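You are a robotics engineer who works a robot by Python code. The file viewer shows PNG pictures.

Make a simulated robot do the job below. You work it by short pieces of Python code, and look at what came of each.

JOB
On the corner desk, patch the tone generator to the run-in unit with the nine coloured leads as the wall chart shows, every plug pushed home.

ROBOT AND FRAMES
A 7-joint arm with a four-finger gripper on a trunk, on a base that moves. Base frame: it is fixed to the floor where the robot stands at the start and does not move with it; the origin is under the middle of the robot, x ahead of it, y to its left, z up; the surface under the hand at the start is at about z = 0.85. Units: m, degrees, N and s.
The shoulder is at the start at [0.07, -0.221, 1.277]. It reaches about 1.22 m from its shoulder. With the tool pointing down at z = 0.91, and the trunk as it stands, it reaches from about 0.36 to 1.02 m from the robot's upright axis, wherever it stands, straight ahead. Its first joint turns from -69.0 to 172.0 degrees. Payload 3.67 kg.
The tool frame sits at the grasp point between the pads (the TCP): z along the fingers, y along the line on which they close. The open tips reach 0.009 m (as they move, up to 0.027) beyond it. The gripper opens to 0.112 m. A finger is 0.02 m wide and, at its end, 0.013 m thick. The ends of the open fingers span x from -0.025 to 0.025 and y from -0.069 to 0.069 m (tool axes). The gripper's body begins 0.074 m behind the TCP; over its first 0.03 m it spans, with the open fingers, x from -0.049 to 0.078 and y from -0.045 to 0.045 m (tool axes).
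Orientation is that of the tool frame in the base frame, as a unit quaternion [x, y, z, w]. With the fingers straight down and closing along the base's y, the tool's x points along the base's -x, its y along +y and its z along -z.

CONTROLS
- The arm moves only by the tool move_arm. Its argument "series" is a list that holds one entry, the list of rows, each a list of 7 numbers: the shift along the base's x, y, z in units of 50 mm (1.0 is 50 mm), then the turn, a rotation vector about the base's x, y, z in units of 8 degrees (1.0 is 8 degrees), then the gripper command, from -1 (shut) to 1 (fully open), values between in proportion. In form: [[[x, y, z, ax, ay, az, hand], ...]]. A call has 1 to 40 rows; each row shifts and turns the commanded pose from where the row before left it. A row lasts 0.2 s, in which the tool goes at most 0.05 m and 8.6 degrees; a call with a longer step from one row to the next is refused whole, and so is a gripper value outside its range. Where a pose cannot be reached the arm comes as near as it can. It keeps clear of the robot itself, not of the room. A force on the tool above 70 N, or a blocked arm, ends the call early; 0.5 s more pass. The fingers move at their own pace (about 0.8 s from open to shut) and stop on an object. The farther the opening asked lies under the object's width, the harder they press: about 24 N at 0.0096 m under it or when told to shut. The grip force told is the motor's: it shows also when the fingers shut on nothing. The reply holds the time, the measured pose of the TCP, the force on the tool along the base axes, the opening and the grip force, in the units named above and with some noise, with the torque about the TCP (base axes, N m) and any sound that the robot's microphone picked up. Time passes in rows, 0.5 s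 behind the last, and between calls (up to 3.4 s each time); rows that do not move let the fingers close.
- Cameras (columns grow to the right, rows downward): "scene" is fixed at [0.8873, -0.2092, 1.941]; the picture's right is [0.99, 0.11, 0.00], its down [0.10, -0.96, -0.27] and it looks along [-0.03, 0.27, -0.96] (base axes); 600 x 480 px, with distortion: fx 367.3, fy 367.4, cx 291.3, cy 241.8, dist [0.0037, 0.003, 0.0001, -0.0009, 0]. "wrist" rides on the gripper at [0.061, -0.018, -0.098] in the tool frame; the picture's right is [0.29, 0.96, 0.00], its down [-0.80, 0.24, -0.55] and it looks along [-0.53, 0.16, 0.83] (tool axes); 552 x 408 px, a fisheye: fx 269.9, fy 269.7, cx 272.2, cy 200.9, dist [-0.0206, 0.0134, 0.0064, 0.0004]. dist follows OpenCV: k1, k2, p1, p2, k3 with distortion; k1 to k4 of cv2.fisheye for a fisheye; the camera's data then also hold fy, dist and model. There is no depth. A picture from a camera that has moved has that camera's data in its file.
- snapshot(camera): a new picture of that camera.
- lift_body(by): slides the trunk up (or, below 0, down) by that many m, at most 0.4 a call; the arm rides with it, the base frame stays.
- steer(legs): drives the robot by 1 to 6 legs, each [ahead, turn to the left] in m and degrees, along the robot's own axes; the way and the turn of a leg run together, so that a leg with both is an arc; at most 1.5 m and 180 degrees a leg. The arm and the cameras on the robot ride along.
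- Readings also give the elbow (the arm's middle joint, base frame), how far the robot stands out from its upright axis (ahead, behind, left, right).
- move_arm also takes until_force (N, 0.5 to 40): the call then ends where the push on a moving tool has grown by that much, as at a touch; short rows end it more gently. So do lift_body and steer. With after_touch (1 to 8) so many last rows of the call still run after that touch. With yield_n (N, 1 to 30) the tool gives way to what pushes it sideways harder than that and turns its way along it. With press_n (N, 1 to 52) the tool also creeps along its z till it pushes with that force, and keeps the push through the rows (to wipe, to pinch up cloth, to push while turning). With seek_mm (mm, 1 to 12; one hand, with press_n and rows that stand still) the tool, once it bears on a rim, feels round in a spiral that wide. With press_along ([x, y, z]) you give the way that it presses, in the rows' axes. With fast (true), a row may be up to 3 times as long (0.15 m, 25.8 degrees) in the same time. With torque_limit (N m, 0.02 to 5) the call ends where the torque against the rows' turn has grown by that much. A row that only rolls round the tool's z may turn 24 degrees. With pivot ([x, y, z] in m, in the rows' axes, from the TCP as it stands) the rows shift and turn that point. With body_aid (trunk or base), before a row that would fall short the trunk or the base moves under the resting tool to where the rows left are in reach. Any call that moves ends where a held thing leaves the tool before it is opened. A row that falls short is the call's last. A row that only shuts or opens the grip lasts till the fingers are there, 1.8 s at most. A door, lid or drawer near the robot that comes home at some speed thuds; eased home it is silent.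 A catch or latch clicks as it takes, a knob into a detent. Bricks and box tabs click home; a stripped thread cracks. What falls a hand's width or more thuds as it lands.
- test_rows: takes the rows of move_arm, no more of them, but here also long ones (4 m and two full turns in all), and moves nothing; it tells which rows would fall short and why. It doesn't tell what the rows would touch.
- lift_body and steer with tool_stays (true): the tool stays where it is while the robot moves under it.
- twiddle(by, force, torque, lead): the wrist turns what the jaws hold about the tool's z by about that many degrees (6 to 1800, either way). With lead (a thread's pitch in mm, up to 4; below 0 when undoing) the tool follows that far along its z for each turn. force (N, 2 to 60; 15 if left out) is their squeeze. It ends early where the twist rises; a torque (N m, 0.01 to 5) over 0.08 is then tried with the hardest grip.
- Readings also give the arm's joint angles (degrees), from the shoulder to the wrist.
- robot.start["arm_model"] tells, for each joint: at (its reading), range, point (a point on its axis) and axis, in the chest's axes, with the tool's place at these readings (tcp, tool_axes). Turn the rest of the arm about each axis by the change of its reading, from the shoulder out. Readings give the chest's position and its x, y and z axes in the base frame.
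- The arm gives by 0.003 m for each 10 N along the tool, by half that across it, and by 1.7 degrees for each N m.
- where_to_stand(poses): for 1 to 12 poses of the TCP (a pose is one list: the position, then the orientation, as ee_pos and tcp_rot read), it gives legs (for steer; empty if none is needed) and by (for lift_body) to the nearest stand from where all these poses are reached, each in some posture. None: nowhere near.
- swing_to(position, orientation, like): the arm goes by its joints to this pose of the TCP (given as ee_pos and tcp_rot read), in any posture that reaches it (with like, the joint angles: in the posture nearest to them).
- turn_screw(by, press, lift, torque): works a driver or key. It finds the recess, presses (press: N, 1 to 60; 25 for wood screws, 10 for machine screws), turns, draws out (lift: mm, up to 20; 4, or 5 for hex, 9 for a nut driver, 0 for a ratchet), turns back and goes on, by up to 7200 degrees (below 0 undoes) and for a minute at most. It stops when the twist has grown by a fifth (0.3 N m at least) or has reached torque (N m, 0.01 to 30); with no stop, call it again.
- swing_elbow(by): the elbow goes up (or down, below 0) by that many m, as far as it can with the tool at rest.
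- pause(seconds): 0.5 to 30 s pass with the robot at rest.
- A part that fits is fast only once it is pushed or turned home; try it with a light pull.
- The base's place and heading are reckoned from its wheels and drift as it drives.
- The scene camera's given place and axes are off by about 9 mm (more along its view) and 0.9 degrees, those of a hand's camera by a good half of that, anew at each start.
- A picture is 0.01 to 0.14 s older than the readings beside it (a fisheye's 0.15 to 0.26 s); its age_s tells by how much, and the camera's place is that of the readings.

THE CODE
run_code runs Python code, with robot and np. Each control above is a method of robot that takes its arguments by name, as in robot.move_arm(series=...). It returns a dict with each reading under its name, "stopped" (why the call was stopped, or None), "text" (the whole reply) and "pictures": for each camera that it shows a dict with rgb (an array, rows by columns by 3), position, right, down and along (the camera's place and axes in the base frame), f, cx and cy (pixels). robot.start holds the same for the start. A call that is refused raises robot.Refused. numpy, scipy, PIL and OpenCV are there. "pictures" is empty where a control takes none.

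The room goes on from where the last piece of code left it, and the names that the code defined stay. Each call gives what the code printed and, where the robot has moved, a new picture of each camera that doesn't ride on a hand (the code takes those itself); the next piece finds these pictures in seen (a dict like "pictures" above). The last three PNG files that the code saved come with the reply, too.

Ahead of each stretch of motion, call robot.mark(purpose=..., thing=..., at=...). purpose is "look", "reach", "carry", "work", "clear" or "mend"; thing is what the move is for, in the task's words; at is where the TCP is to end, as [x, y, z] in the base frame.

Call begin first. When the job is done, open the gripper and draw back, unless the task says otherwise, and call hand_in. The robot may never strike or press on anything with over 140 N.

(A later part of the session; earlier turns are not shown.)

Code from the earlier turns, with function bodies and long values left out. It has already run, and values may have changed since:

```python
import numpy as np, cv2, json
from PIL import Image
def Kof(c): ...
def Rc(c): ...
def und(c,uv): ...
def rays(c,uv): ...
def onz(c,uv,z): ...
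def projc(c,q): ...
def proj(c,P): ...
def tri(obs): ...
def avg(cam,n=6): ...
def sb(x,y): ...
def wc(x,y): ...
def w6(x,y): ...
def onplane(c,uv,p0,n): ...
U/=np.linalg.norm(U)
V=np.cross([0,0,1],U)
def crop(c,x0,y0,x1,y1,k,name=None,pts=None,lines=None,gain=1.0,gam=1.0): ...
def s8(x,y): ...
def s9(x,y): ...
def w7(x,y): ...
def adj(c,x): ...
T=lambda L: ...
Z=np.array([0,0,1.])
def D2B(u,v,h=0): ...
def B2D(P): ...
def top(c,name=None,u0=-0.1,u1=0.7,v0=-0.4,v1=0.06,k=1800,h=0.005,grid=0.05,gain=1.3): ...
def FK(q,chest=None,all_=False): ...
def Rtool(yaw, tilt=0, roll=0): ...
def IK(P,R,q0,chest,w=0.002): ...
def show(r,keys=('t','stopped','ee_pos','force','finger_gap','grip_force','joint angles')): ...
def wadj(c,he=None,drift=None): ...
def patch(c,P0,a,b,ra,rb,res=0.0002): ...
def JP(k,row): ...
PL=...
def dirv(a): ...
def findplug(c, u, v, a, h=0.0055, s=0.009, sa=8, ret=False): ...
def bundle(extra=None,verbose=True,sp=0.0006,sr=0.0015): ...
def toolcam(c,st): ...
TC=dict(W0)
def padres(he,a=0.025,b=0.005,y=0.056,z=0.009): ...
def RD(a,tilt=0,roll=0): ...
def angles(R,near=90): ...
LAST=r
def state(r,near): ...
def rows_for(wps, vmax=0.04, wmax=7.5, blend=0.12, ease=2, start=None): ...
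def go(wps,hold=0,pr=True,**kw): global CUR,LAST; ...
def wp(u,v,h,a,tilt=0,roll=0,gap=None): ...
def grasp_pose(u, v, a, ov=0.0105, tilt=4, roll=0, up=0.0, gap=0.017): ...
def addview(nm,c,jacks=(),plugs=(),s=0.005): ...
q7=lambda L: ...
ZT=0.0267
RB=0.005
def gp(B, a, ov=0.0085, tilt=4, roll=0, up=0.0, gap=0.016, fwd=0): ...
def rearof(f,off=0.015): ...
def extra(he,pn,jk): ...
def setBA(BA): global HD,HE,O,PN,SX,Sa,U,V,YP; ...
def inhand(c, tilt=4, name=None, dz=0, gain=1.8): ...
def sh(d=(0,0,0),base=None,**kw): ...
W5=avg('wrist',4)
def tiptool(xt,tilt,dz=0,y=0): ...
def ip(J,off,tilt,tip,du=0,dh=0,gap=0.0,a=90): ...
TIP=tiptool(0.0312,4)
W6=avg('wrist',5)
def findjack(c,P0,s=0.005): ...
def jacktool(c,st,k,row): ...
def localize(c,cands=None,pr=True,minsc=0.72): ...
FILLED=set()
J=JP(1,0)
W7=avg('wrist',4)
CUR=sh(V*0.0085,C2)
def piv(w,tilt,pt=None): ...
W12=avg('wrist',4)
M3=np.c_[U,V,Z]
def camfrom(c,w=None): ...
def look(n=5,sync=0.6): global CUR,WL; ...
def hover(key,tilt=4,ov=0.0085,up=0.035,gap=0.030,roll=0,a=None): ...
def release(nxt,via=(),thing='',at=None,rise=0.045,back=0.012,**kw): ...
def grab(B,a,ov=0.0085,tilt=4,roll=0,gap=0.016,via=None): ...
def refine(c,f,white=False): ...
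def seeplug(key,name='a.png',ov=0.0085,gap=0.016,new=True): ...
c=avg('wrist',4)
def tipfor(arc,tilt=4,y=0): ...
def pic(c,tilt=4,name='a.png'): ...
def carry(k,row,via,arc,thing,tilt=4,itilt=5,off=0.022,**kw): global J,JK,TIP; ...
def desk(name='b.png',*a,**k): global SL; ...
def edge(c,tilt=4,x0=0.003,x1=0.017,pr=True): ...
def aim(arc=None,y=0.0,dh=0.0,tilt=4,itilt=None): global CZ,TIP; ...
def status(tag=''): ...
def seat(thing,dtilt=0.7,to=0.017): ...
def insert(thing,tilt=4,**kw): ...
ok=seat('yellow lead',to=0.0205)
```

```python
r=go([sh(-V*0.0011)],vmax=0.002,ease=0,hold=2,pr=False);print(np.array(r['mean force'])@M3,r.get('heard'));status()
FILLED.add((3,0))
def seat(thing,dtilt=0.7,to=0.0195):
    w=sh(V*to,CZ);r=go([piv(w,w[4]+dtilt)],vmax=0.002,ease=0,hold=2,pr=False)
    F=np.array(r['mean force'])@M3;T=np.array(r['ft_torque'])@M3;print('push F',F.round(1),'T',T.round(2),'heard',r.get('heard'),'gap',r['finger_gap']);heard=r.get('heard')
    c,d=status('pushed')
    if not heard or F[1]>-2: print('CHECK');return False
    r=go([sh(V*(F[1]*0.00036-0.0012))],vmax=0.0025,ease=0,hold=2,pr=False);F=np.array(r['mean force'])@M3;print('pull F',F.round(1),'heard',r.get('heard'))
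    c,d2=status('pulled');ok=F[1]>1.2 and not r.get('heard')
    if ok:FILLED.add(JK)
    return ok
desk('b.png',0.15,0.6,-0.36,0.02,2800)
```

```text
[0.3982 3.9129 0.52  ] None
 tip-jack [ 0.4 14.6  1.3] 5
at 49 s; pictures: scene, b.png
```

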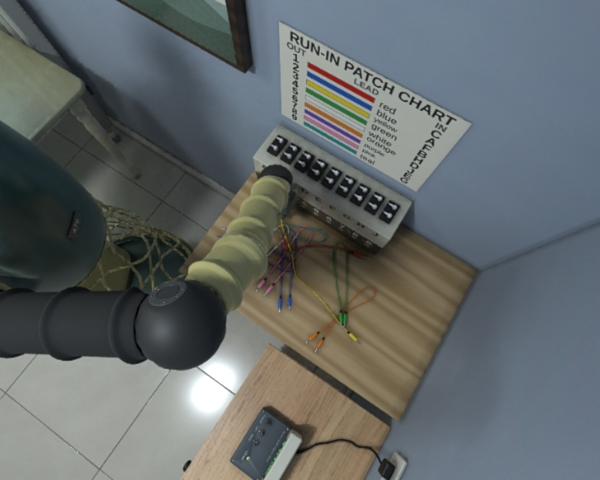

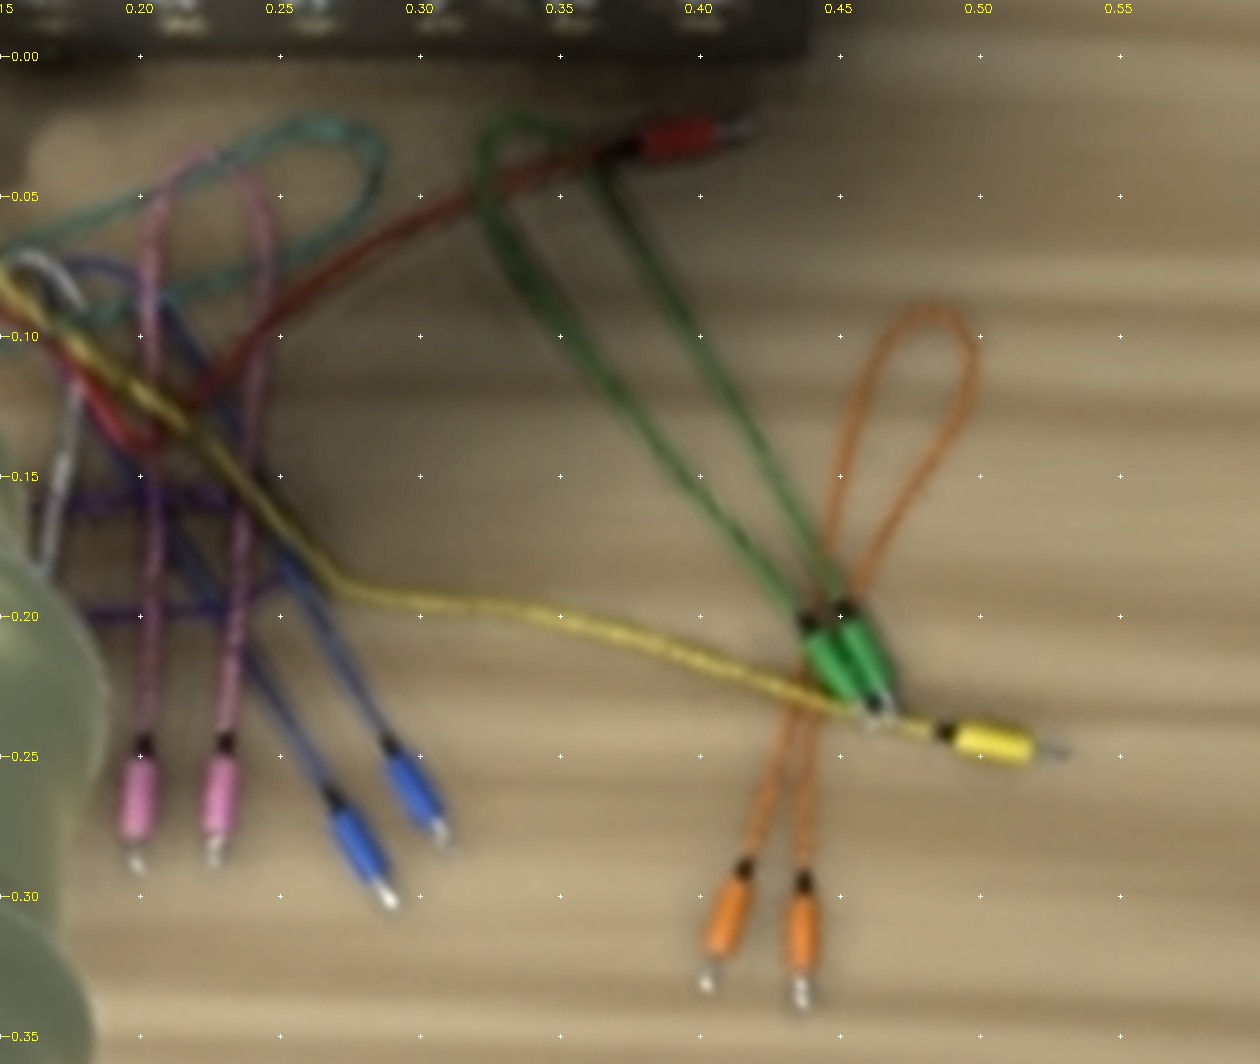

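```python
PL['green_l']=(0.4465,-0.217,-53.);PL['green_r']=(0.459,-0.2135,-61.)
h=hover('green_l',up=0.04,ov=-0.012,tilt=2);print(B2D(h[:3]))
r=release(h,[wp(0.17,-0.115,0.125,60,4,0,0.03),wp(0.38,-0.17,0.115,-40,2,0,0.03)],('yellow lead','green lead'),vmax=0.04)
c=camfrom(look());top(c,'a.png',0.34,0.52,-0.29,-0.11,5500,0.003,0.01)
crop(c,0,0,552,320,2,'b.png',gain=1.3)
desk('c.png',-0.05,0.45,-0.36,0.04,2400)
```

```text
[ 0.4157 -0.1762  0.0676]
t 54.7 stop None uvh [ 0.4163 -0.1765  0.068 ] err [ 0.6 -0.3  0.4  0.4  0.1 -0.2] F [-0.   0.4  0.4] T [-0.    0.01 -0.02] gap 0.0299 0.1 q [116   4  25  83 -40 -44 120] {"joints allow a turn about the tool's z of": [90.0, -310.0]}
at 55 s; pictures: scene, a.png, b.png, c.png
```

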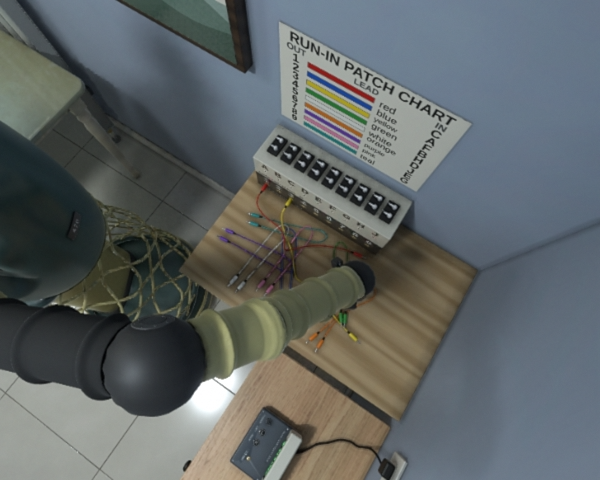

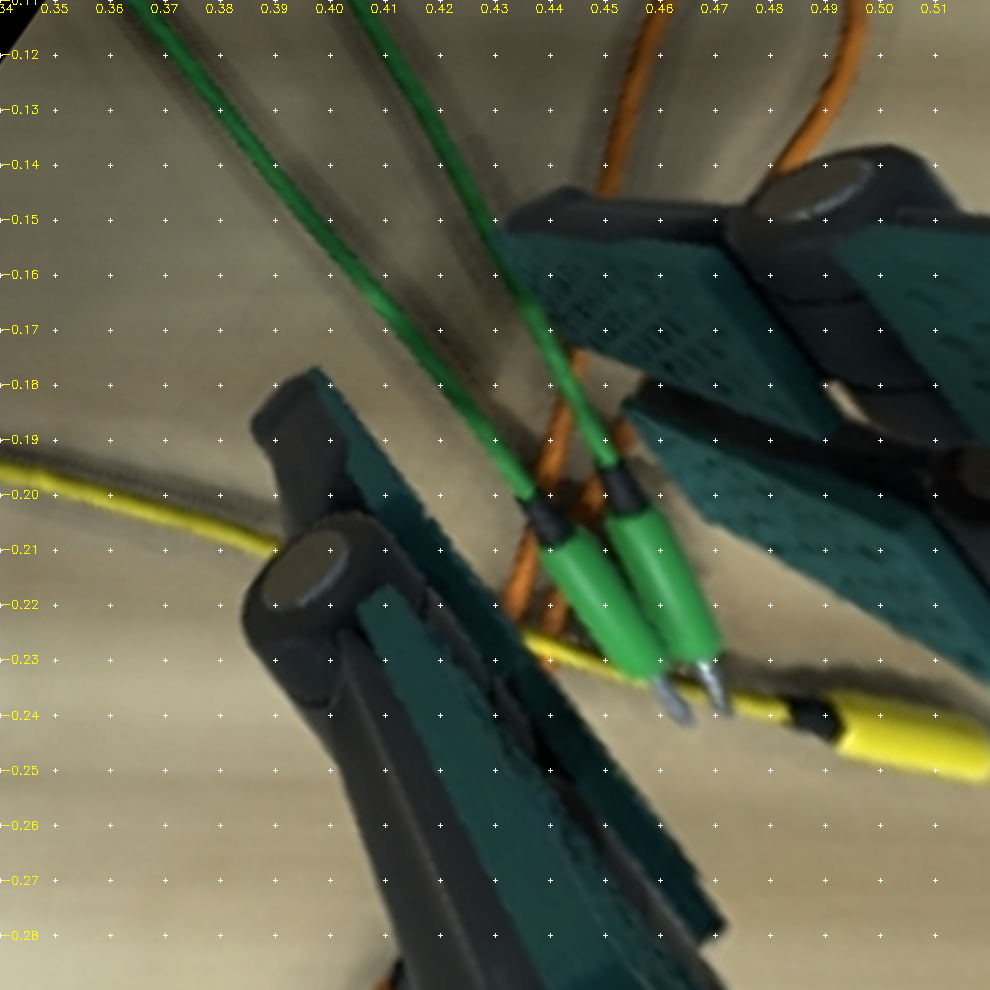

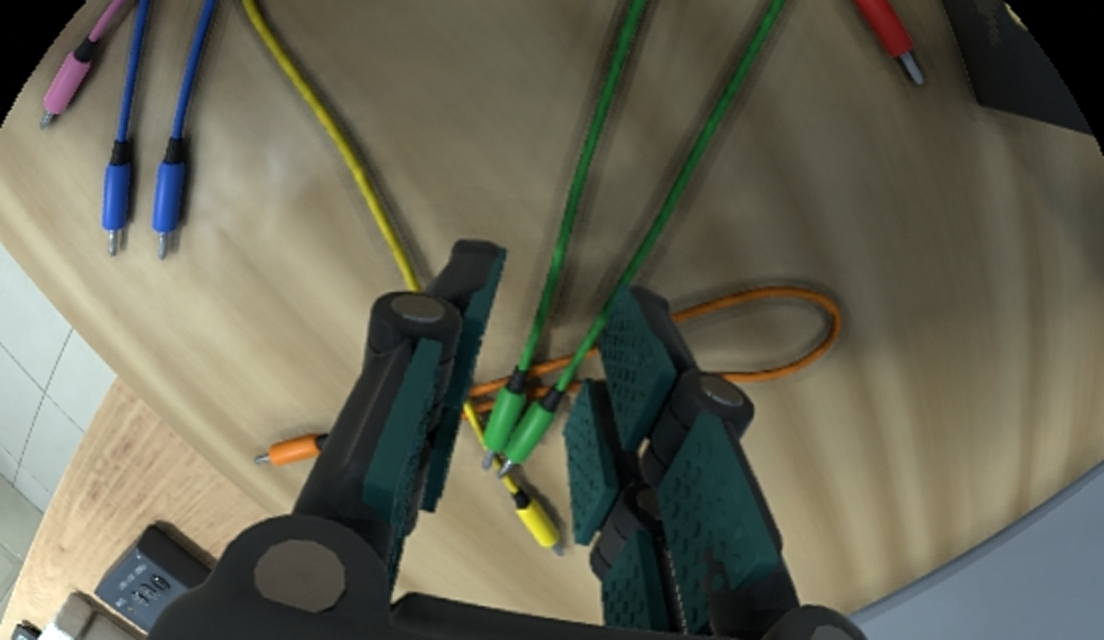

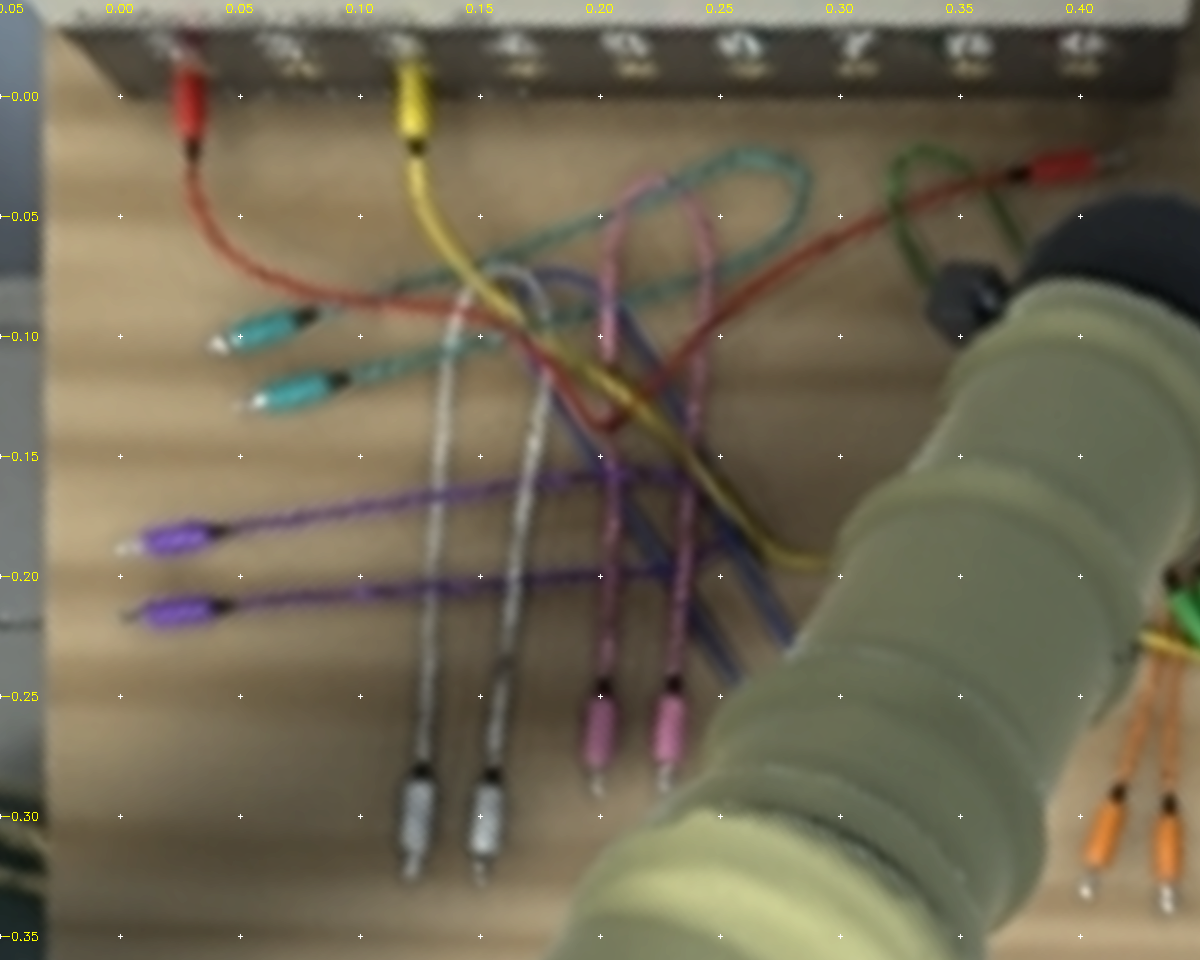

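```python
def at(u,v,a,up,gap,tilt=0,roll=0): # (u,v): point under the front fingers' middle
    return gp((u,v),a,ov=0.010,tilt=tilt,roll=roll,up=up,gap=gap)
robot.mark(purpose='mend',thing='green lead',at=at(0.413,-0.1715,-51,0,0.008)[:3].tolist())
r=go([at(0.413,-0.1715,-51,0.02,0.008),at(0.413,-0.1715,-51,0.005,0.008)],vmax=0.01,ease=1)
r=go([at(0.413,-0.1715,-51,-0.003,0.008)],vmax=0.002,ease=0,until_force=3)
r=robot.move_arm(series=[[[0,0,0,0,0,0,-1.]]]);CUR[6]=0;LAST=r;print(r['finger_gap'],r['grip_force'],r['ee_pos'])
c=avg('wrist',3);crop(c,100,40,400,300,3,'a.png',gain=1.4)
```

```text
t 56.5 stop None uvh [ 0.4032 -0.1584  0.032 ] err [-0.3  1.5  0.3  0.2  0.4 -0.1] F [-0.9 -0.1  0.1] T [ 0.01  0.   -0.04] gap 0.0092 0.1 q [112   3  27  81 -41 -42 119] {"joints allow a turn about the tool's z of": [100.0, -300.0]}
t 58.2 stop stopped in row 5: the force on the tool changed by as much as was asked; the commanded pose now lies on the row's line, as far along as the tool got uvh [ 0.4049 -0.1595  0.0271] err [ 1.4  0.3  3.4  0.2  0.4 -0.1] F [-0.5  0.5 -0.7] T [ 0.02 -0.02 -0.02] gap 0.0072 0.1 q [112   3  26  81 -41 -42 119] {"joints allow a turn about the tool's z of": [100.0, -300.0], 'stopped in row 5': "the force on the tool changed by as much as was asked; the commanded pose now lies on the row's line, as far along as the tool got"}
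0.0033 23.9 [1.0172, -0.0341, 0.8773]
at 59 s; pictures: scene, a.png
```

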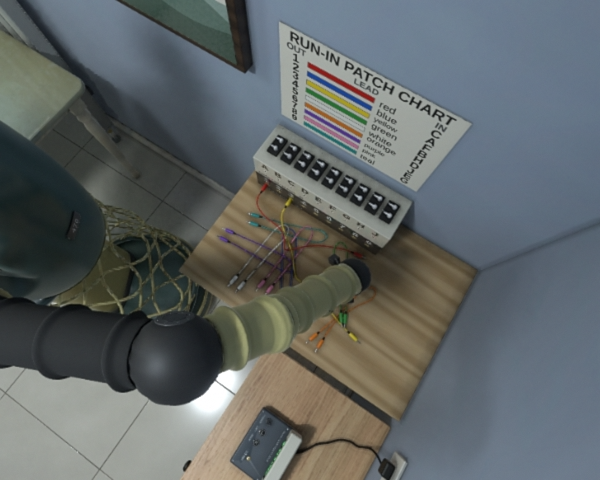

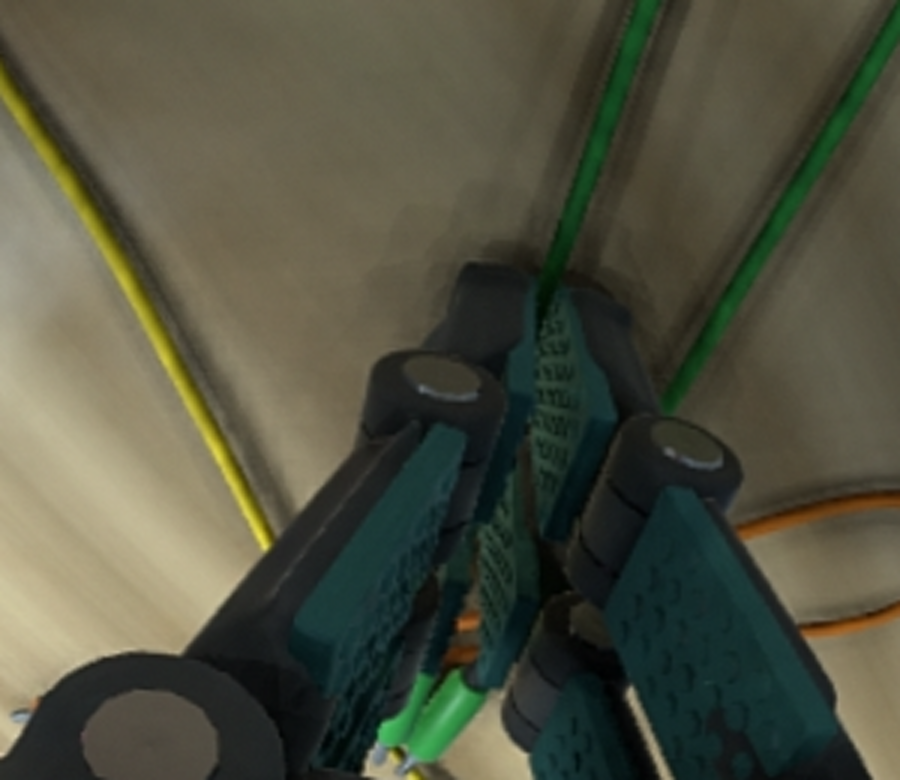

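```python
robot.mark(purpose='mend',thing='green lead',at=at(0.355,-0.236,-78,0.002,0)[:3].tolist())
r=go([sh(Z*0.035),at(0.353,-0.242,-78,0.04,0),at(0.355,-0.236,-78,0.002,0)],vmax=0.016)
r=go([sh(gap=0.016)],ease=0,hold=1,pr=False)
r=go([sh(Z*0.012+dirv(-78)*0.003,gap=0.02),gp((0.363,-0.276),-78,up=0.035,gap=0.03)],vmax=0.015)
c=camfrom(look());top(c,'a.png',0.28,0.46,-0.35,-0.17,5000,RB,0.01)
```

```text
t 62.0 stop None uvh [ 0.3514 -0.2218  0.0276] err [-0.5 -0.5 -1.1  0.  -0.3 -0.2] F [-1.9  0.8  3.8] T [ 0.09 -0.01  0.01] gap 0.0033 23.1 q [119   1  18  95 -33 -30 143] {"joints allow a turn about the tool's z of": [70.0, -340.0]}
t 64.6 stop None uvh [ 0.3585 -0.2593  0.0617] err [-0.8 -1.1 -1.7  0.1 -0.2 -0.2] F [ 0.4  0.2 -0.8] T [ 0.02 -0.01  0.01] gap 0.0291 0.0 q [124   2  17  98 -35 -33 144] {"joints allow a turn about the tool's z of": [70.0, -340.0]}
at 65 s; pictures: scene, a.png
```

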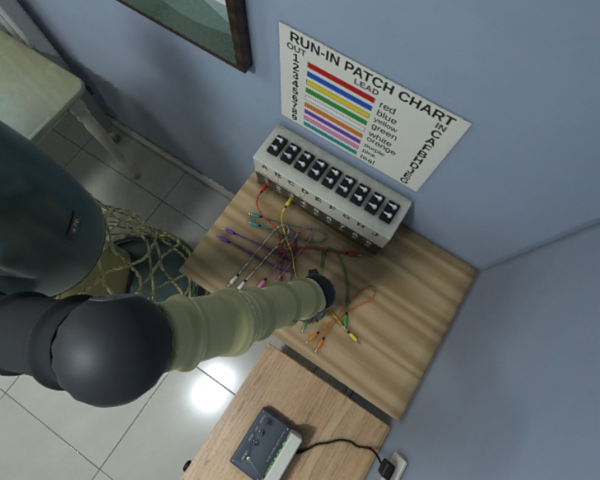

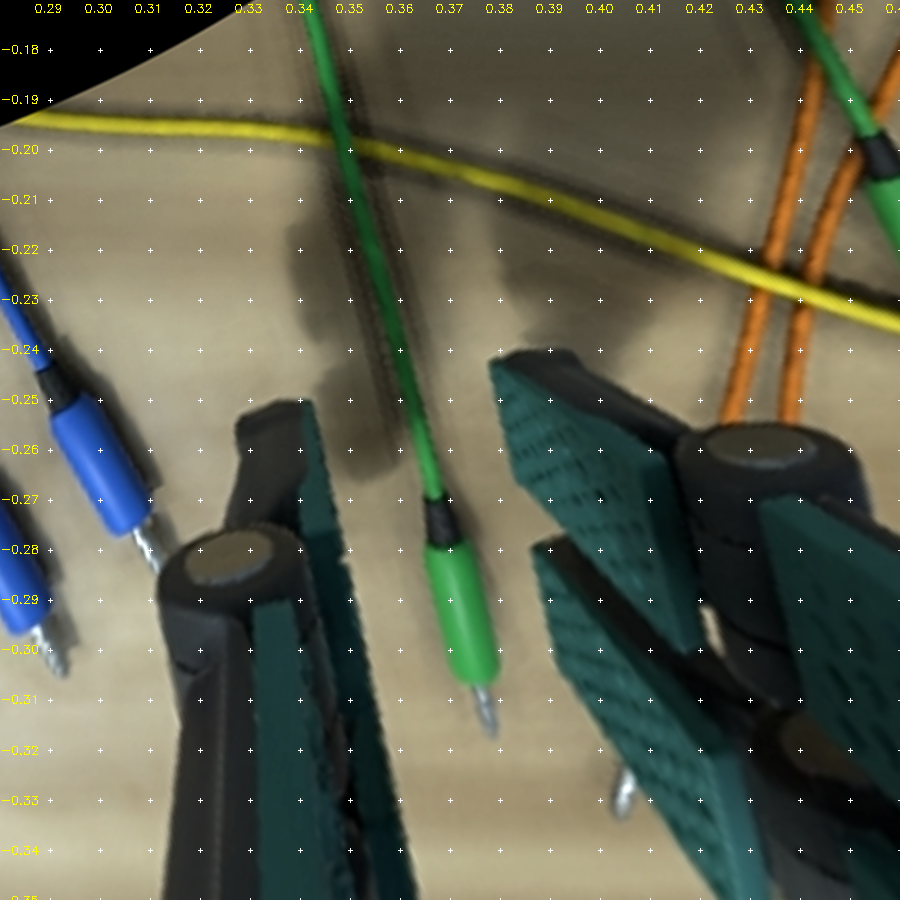

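```python
PL['green_l']=(0.372,-0.290,-76.5)
B,a=seeplug('green_l')
if abs(a+76.5)<2.5:
    ok=grab(B,(a-76.5)/2);c=avg('wrist',4);inhand(c,name='b.png')
```

```text
green_l B [ 0.3686 -0.2774] a -76.9 sleeve 10.8 expected [ 0.3689 -0.2771] -76.5
touch dz -0.8
gap 0.0099 23.5 F [0.0, -0.1, -0.3] z 0.8773
at 68 s; pictures: scene, a.png, b.png
```

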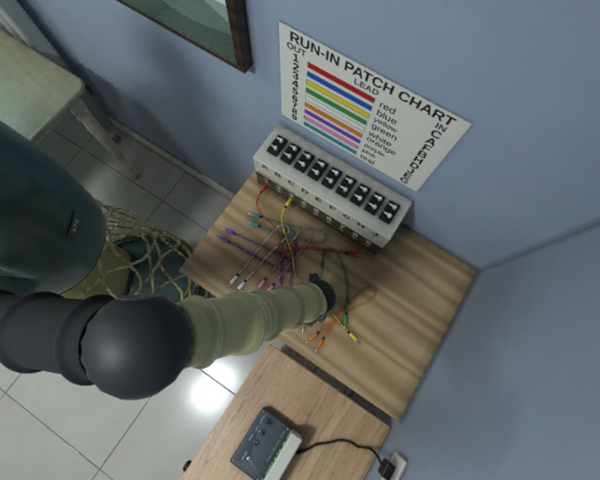

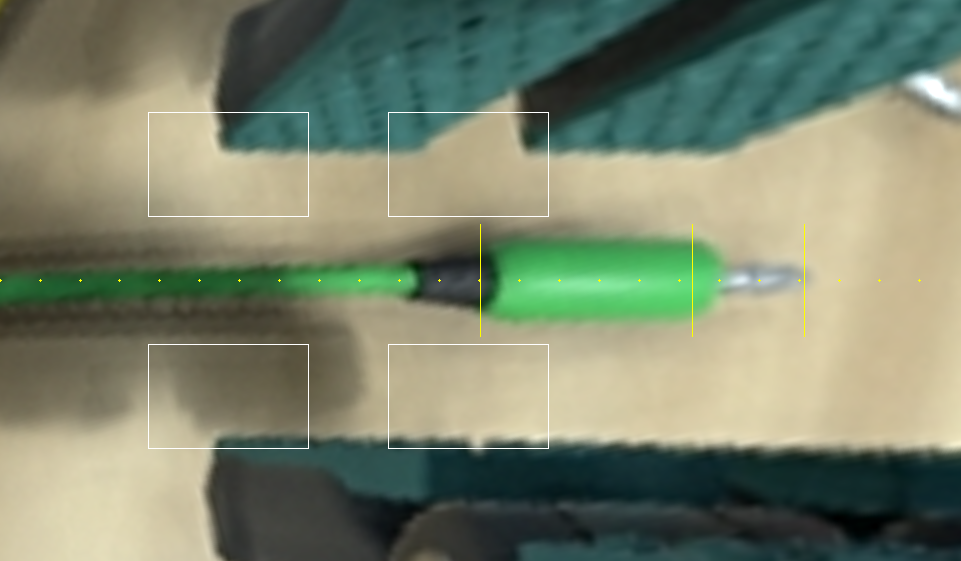

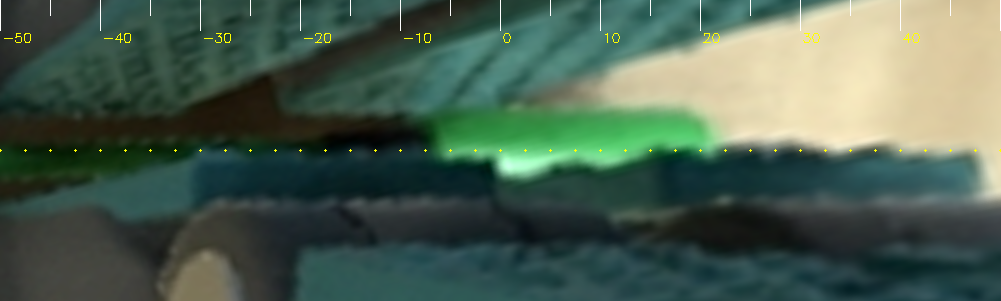

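```python
r=carry(4,0,[wp(0.35,-0.23,0.105,-55,4),wp(0.27,-0.15,0.125,20,4),wp(0.185,-0.11,0.095,82,5)],21.3,'green lead');edge(WL);desk()
```

```text
t 73.4 stop None uvh [ 0.1736 -0.083   0.0622] err [-1.4  0.1  1.1 -0.1 -0.1 -0.2] F [-0.5  0.4  0.3] T [-0.01  0.03  0.01] gap 0.0099 24.0 q [112   4  47 101 -73 -44  20] {"joints allow a turn about the tool's z of": [190.0, -190.0]}
jacks [(4, 0, 0.76), (6, 0, 0.79), (7, 0, 0.8), (8, 0, 0.78), (7, 1, 0.89)] res [-0.1 -0.3  0.2  0.2 -0.   0.  -0.2 -0.1  0.   0.1] x [ 0.0009  0.001   0.0004  0.0005 -0.0005 -0.0018]
offset uvh [ 0.5709 20.9925  0.5015] [89.9  4.9 -0.3]
edge [5.9 3.7 3.8 3.7 3.7 3.6 3.5 4.2] slope deg -4.6 y@10 4.01
at 74 s; pictures: scene, a.png, b.png
```

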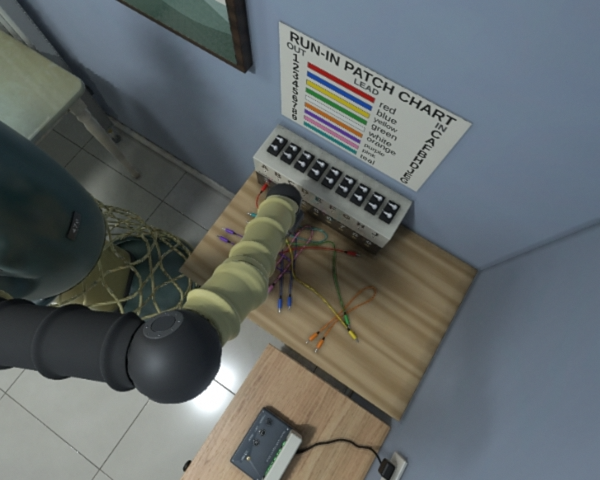

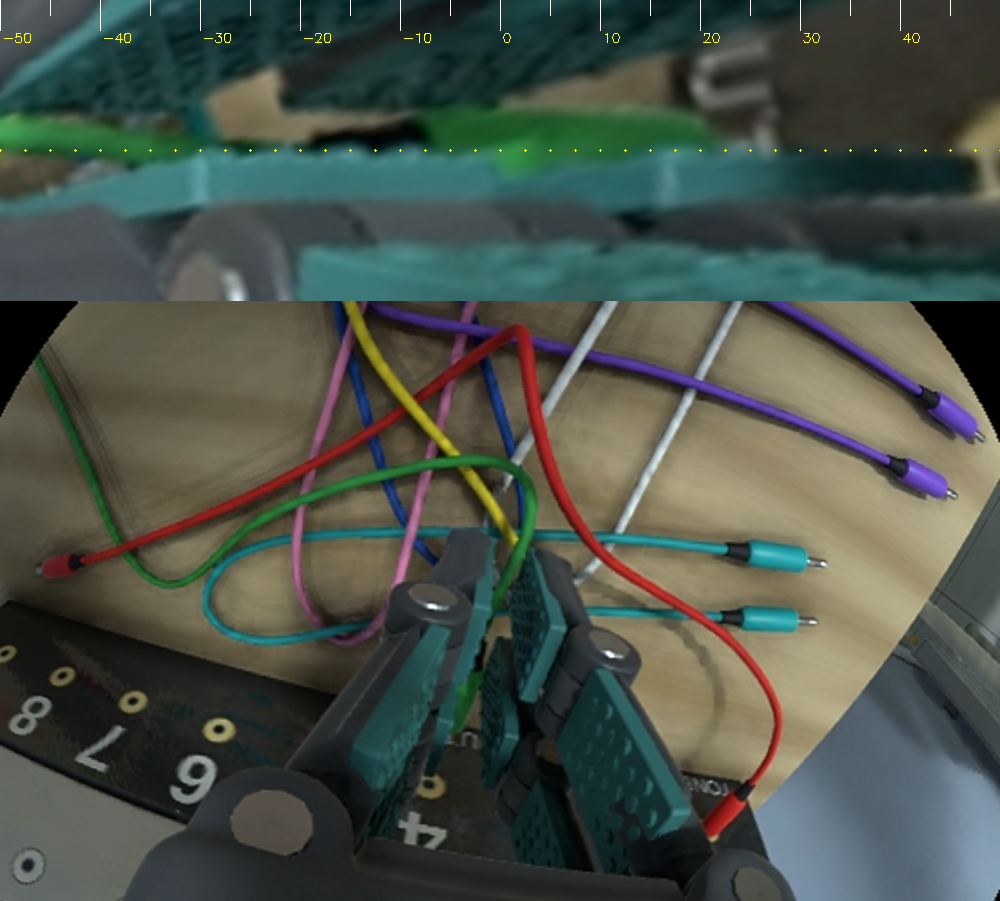

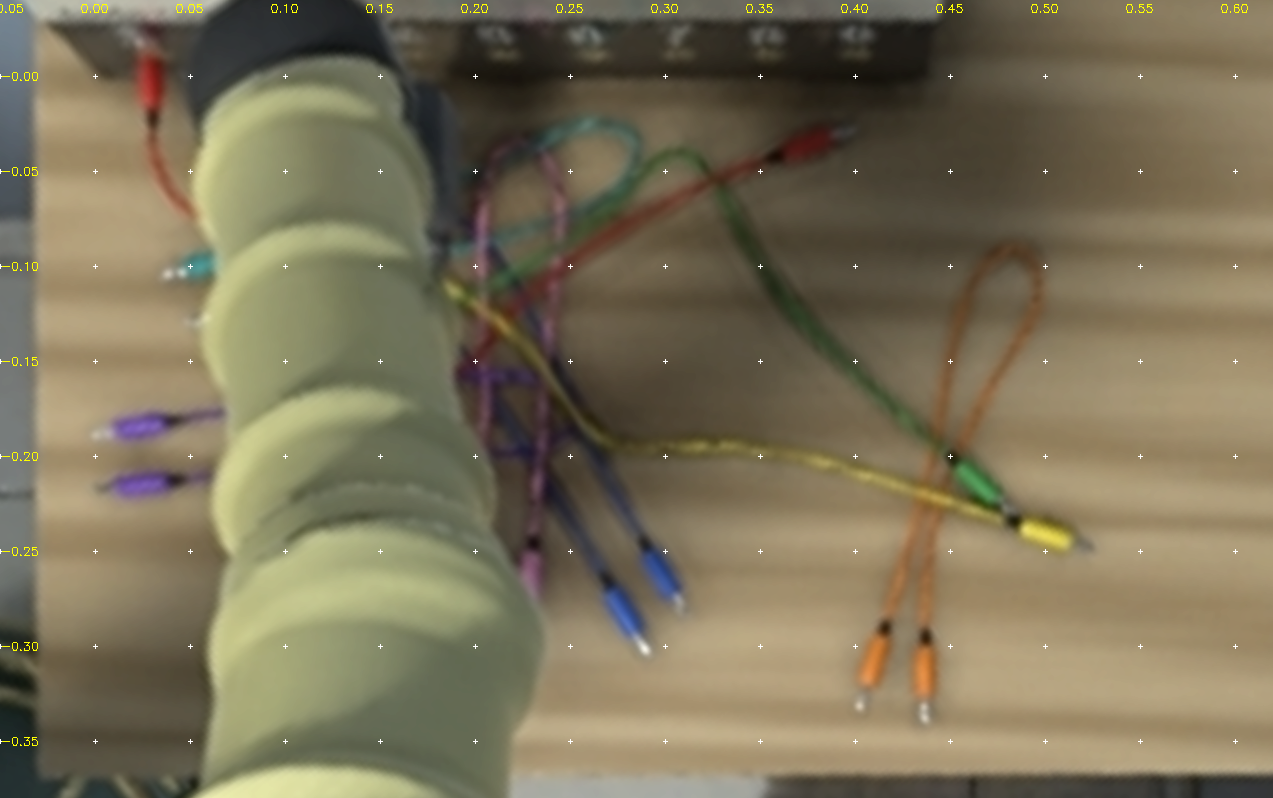

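```python
aim(21.5,y=-0.0006);ok=insert('green lead');print(ok)
```

```text
in 6mm F [-0.4 -1.7  0.3]
push F [ 0.  -1.8  0.6] T [-0.04  0.01 -0.03] heard None gap 0.0028
pushed tip-jack [ 0.9 19.   2.3] 6
CHECK
False
at 79 s; pictures: scene, b.png
```

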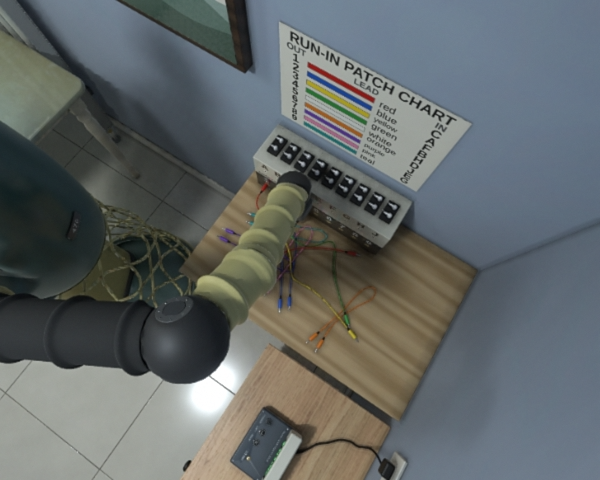

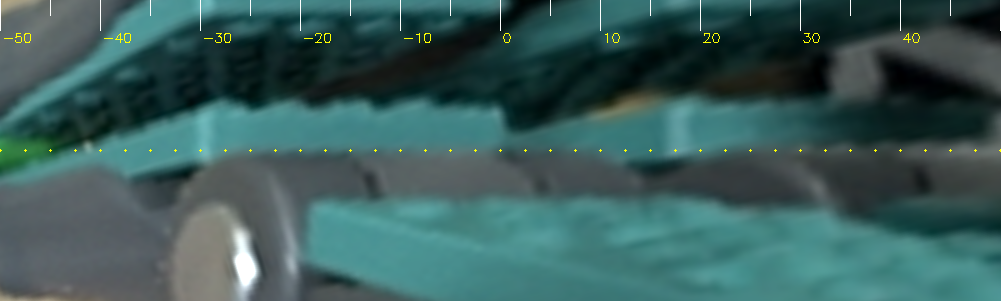

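```python
print(LAST['text'][:400])
crop(WL,100,0,450,330,3,'a.png',gain=1.5)
S=avg('scene',8);crop(S,255,175,345,255,10,'b.png',gain=1.6)
```

```text
t: 78.0
ee_pos: [0.8675, 0.1746, 0.9142]
tcp_rot: [-0.522, 0.852, 0.024, 0.036]
force: [-1.4, -2.2, 1.2]
mean force: [-0.81, -1.62, 0.64]
ft_torque: [-0.03, 0.03, -0.03]
finger_gap: 0.0028
grip_force: 23.6
joint angles: [109.7, 1.8, 49.6, 95.2, -70.5, -45.9, 16.6]
elbow: [0.7511, -0.2094, 1.4276]
joints allow a turn about the tool's z of: [190.0, -190.0]
trunk travel left (down, up): [-0.723, 0.11
at 85 s; pictures: a.png, b.png
```

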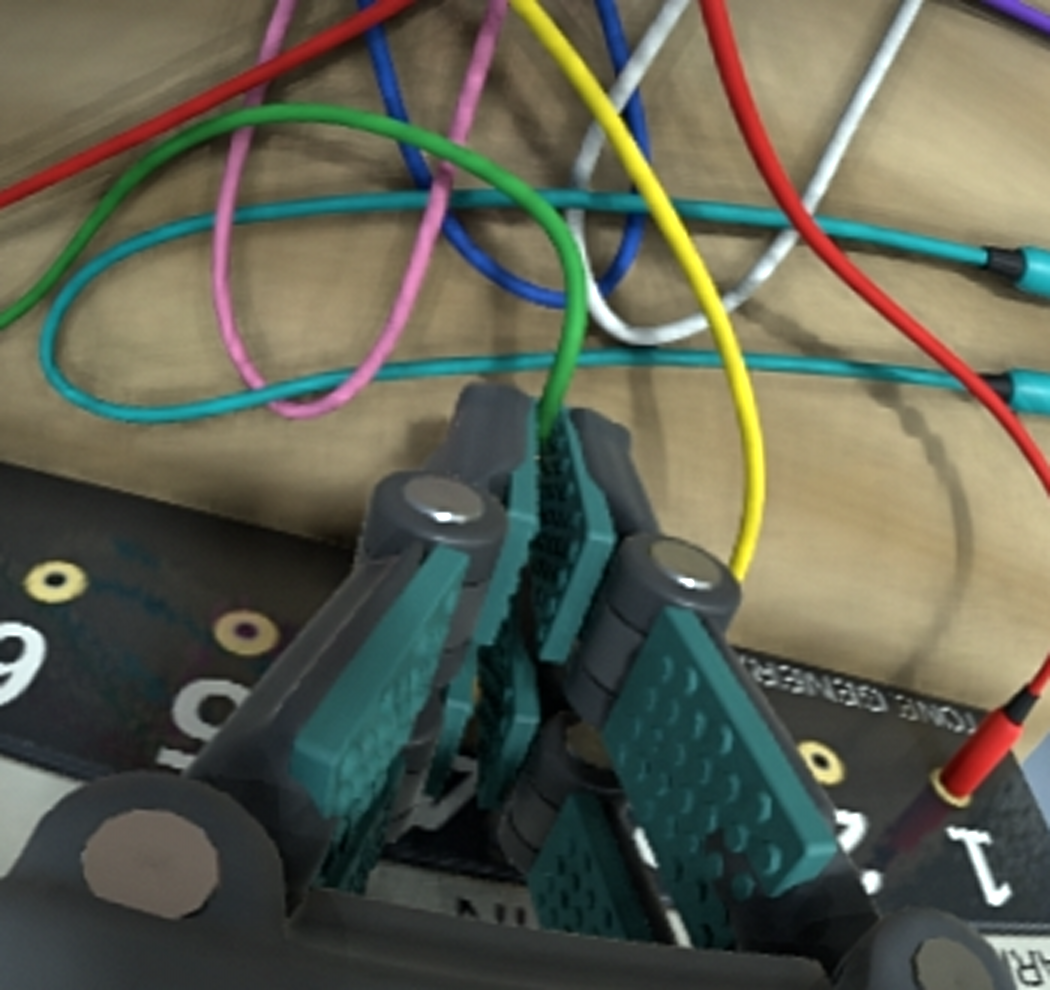

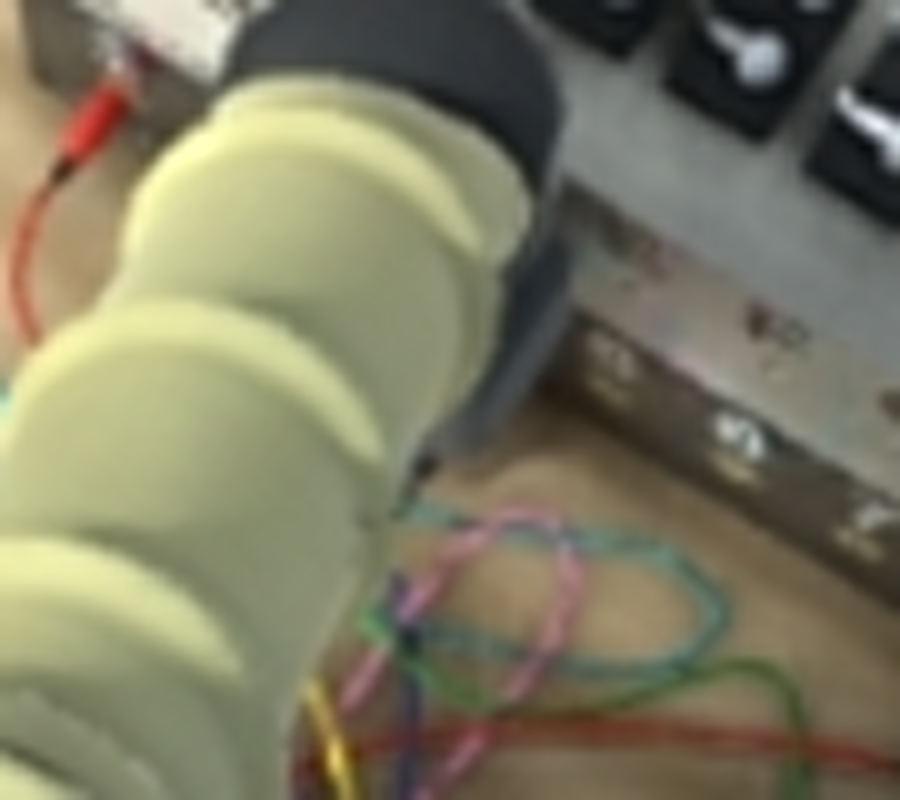

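```python
robot.mark(purpose='mend',thing='green lead',at=(CUR[:3]-V*0.004-Z*0.005).tolist())
r=go([sh(gap=0.020)],ease=0,hold=2)
c,d=status();im=inhand(c);o=crop(c,180,120,380,300,5,gain=1.6);Image.fromarray(np.vstack([im[:,:1000],o])).save('a.png')
```

```text
t 86.4 stop None uvh [ 0.1752 -0.0422  0.0625] err [-0.1  0.6  1.  -0.3 -0.3 -0.1] F [-0.5 -0.3 -0.2] T [-0.01  0.    0.  ] gap 0.0197 0.1 q [110   2  49  96 -71 -45  17] {'mean force': [-0.17, -0.13, -0.09], "joints allow a turn about the tool's z of": [190.0, -190.0]}
 tip-jack [ 0.6 19.4  2.7] 4
at 86 s; pictures: scene, a.png
```

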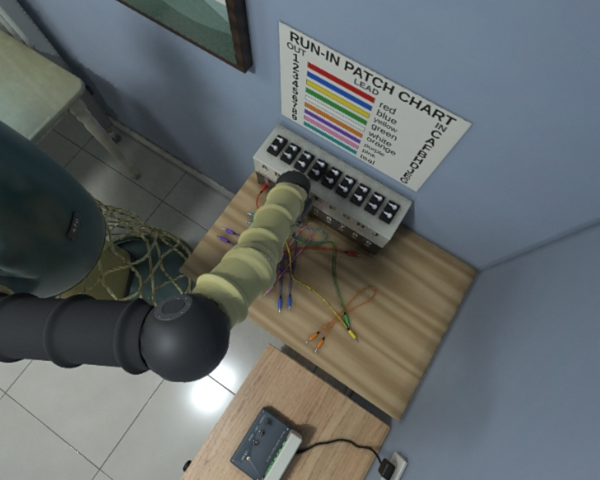

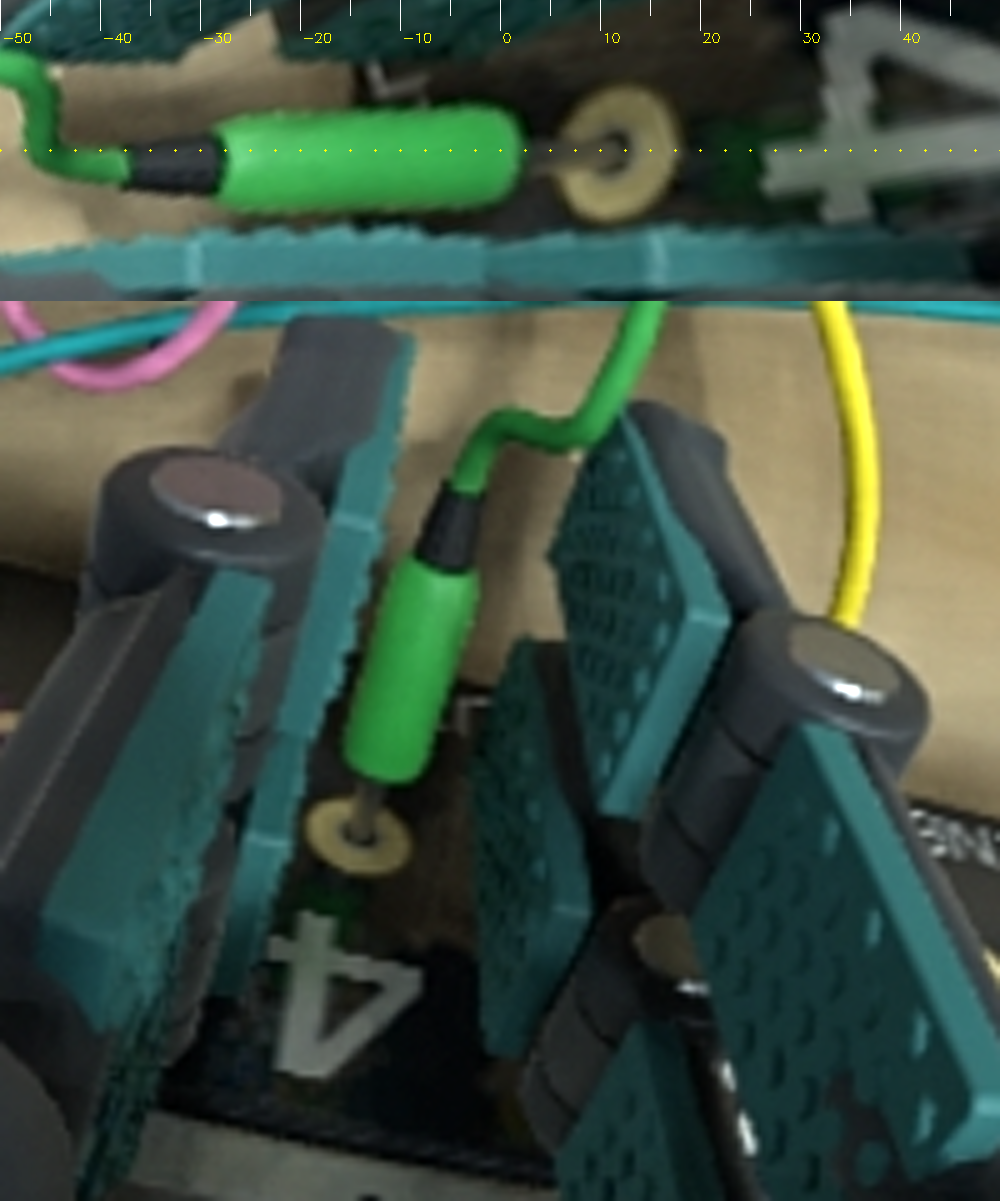

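```python
c=avg('wrist',8);Pt,Rt,obs,cb=localize(c)
uv,sc,Pj,_=findjack(cb,JP(4,0));print(sc,B2D(Pj),B2D(J))
def model(Jp,dep,pitch,yaw):
    d=np.cos(np.radians(pitch))*dirv(yaw)+Z*np.sin(np.radians(pitch));n=np.cross(Z,d);n/=np.linalg.norm(n);w=np.cross(d,n);tip=Jp+d*dep
    th=np.linspace(0,2*np.pi,25);circ=lambda s,r:tip-d*s+r*(np.outer(np.cos(th),n)+np.outer(np.sin(th),w))
    return [circ(0.014,0.005),circ(0.0405,0.005),circ(0.0495,0.0022),np.array([tip,tip-d*0.05])]
Jf=J-V*0.0015
ims=[crop(cb,238,150,292,245,7,gain=1.5,lines=[proj(cb,L) for L in model(Pj,dep,p,92)]) for dep,p in[(0.002,0),(0.002,6),(0.002,12),(0.003,18)]]
Image.fromarray(np.hstack(ims)).save('a.png')
```

```text
jacks [(6, 0, 0.79), (7, 0, 0.79), (8, 0, 0.77), (6, 1, 0.85)] res [ 0.   0.1 -0.1  0.1 -0.1 -0.1  0.1 -0.1] x [-0.0004 -0.0001 -0.0003  0.0002 -0.0012  0.0002]
0.66270363 [ 0.1755 -0.      0.0375] [ 0.175  -0.      0.0374]
at 86 s; pictures: a.png
```

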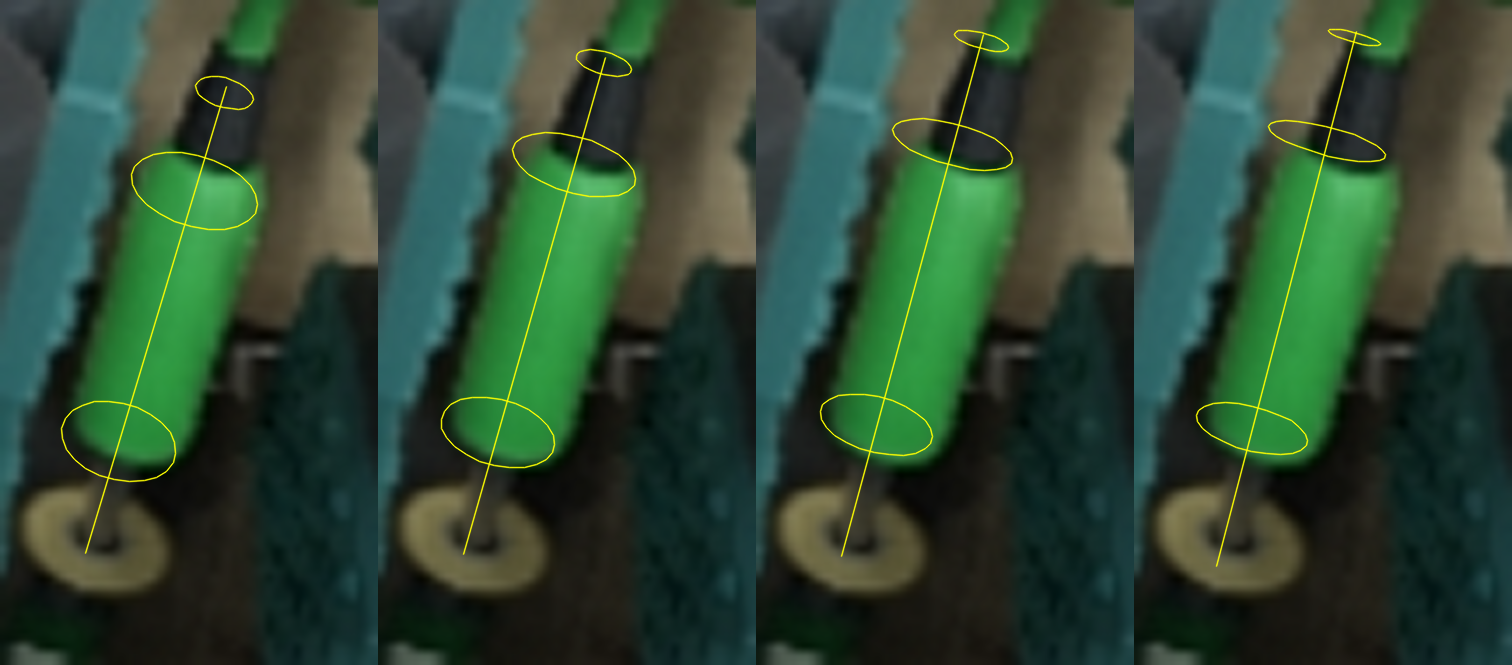

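```python
dv=np.cos(np.radians(14))*V+Z*np.sin(np.radians(14))
tipw=J-V*0.0015+dv*0.003;Bw=tipw-dv*0.0405
off=CUR[:3]-Pt;print(off@M3*1000)
Btool=np.array([-0.025+0.0095,0,ZT-0.0055])
R=RD(90.5,18);tgt=np.r_[Bw-R@Btool+off,90.5,18,0,0.034];print(B2D(tgt[:3]),B2D(CUR[:3]))
robot.mark(purpose='mend',thing='green lead',at=tgt[:3].tolist())
r=go([sh(-V*0.003+Z*0.001,gap=0.034),tgt],vmax=0.006,wmax=3,hold=1)
c=avg('wrist',5);Pt,Rt,obs,cb=localize(c)
def inhand2(c,Bt,tilt,gain=1.6): return inhand(c,tilt,dz=Bt[2]-tiptool(-0.0095,tilt,0.0003)[2],gain=gain)
im=inhand2(c,Btool,4);o=crop(c,180,120,380,300,5,gain=1.6,lines=[proj(cb,L) for L in model(J-U*0.0003,0.003,14,92)]);Image.fromarray(np.vstack([im[:,:1000],o])).save('a.png')
```

```text
[ 0.0471 -0.8609 -1.7892]
[ 0.1752 -0.06    0.0419] [ 0.1753 -0.0429  0.0615]
t 88.1 stop None uvh [ 0.1773 -0.0591  0.0434] err [ 2.1  0.9  1.5 -0.1 -0.5  0.2] F [-1.8  1.2  0.4] T [-0.01 -0.    0.01] gap 0.0336 0.1 q [111   5  45 102 -85 -29  28] {"joints allow a turn about the tool's z of": [240.0, -200.0]}
jacks [(6, 0, 0.78), (7, 0, 0.8), (8, 0, 0.8)] res [ 0.1  0.   0.   0.  -0.2 -0.1] x [ 0.0006 -0.     -0.0012  0.0001 -0.0005  0.0001]
at 88 s; pictures: scene, a.png
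```

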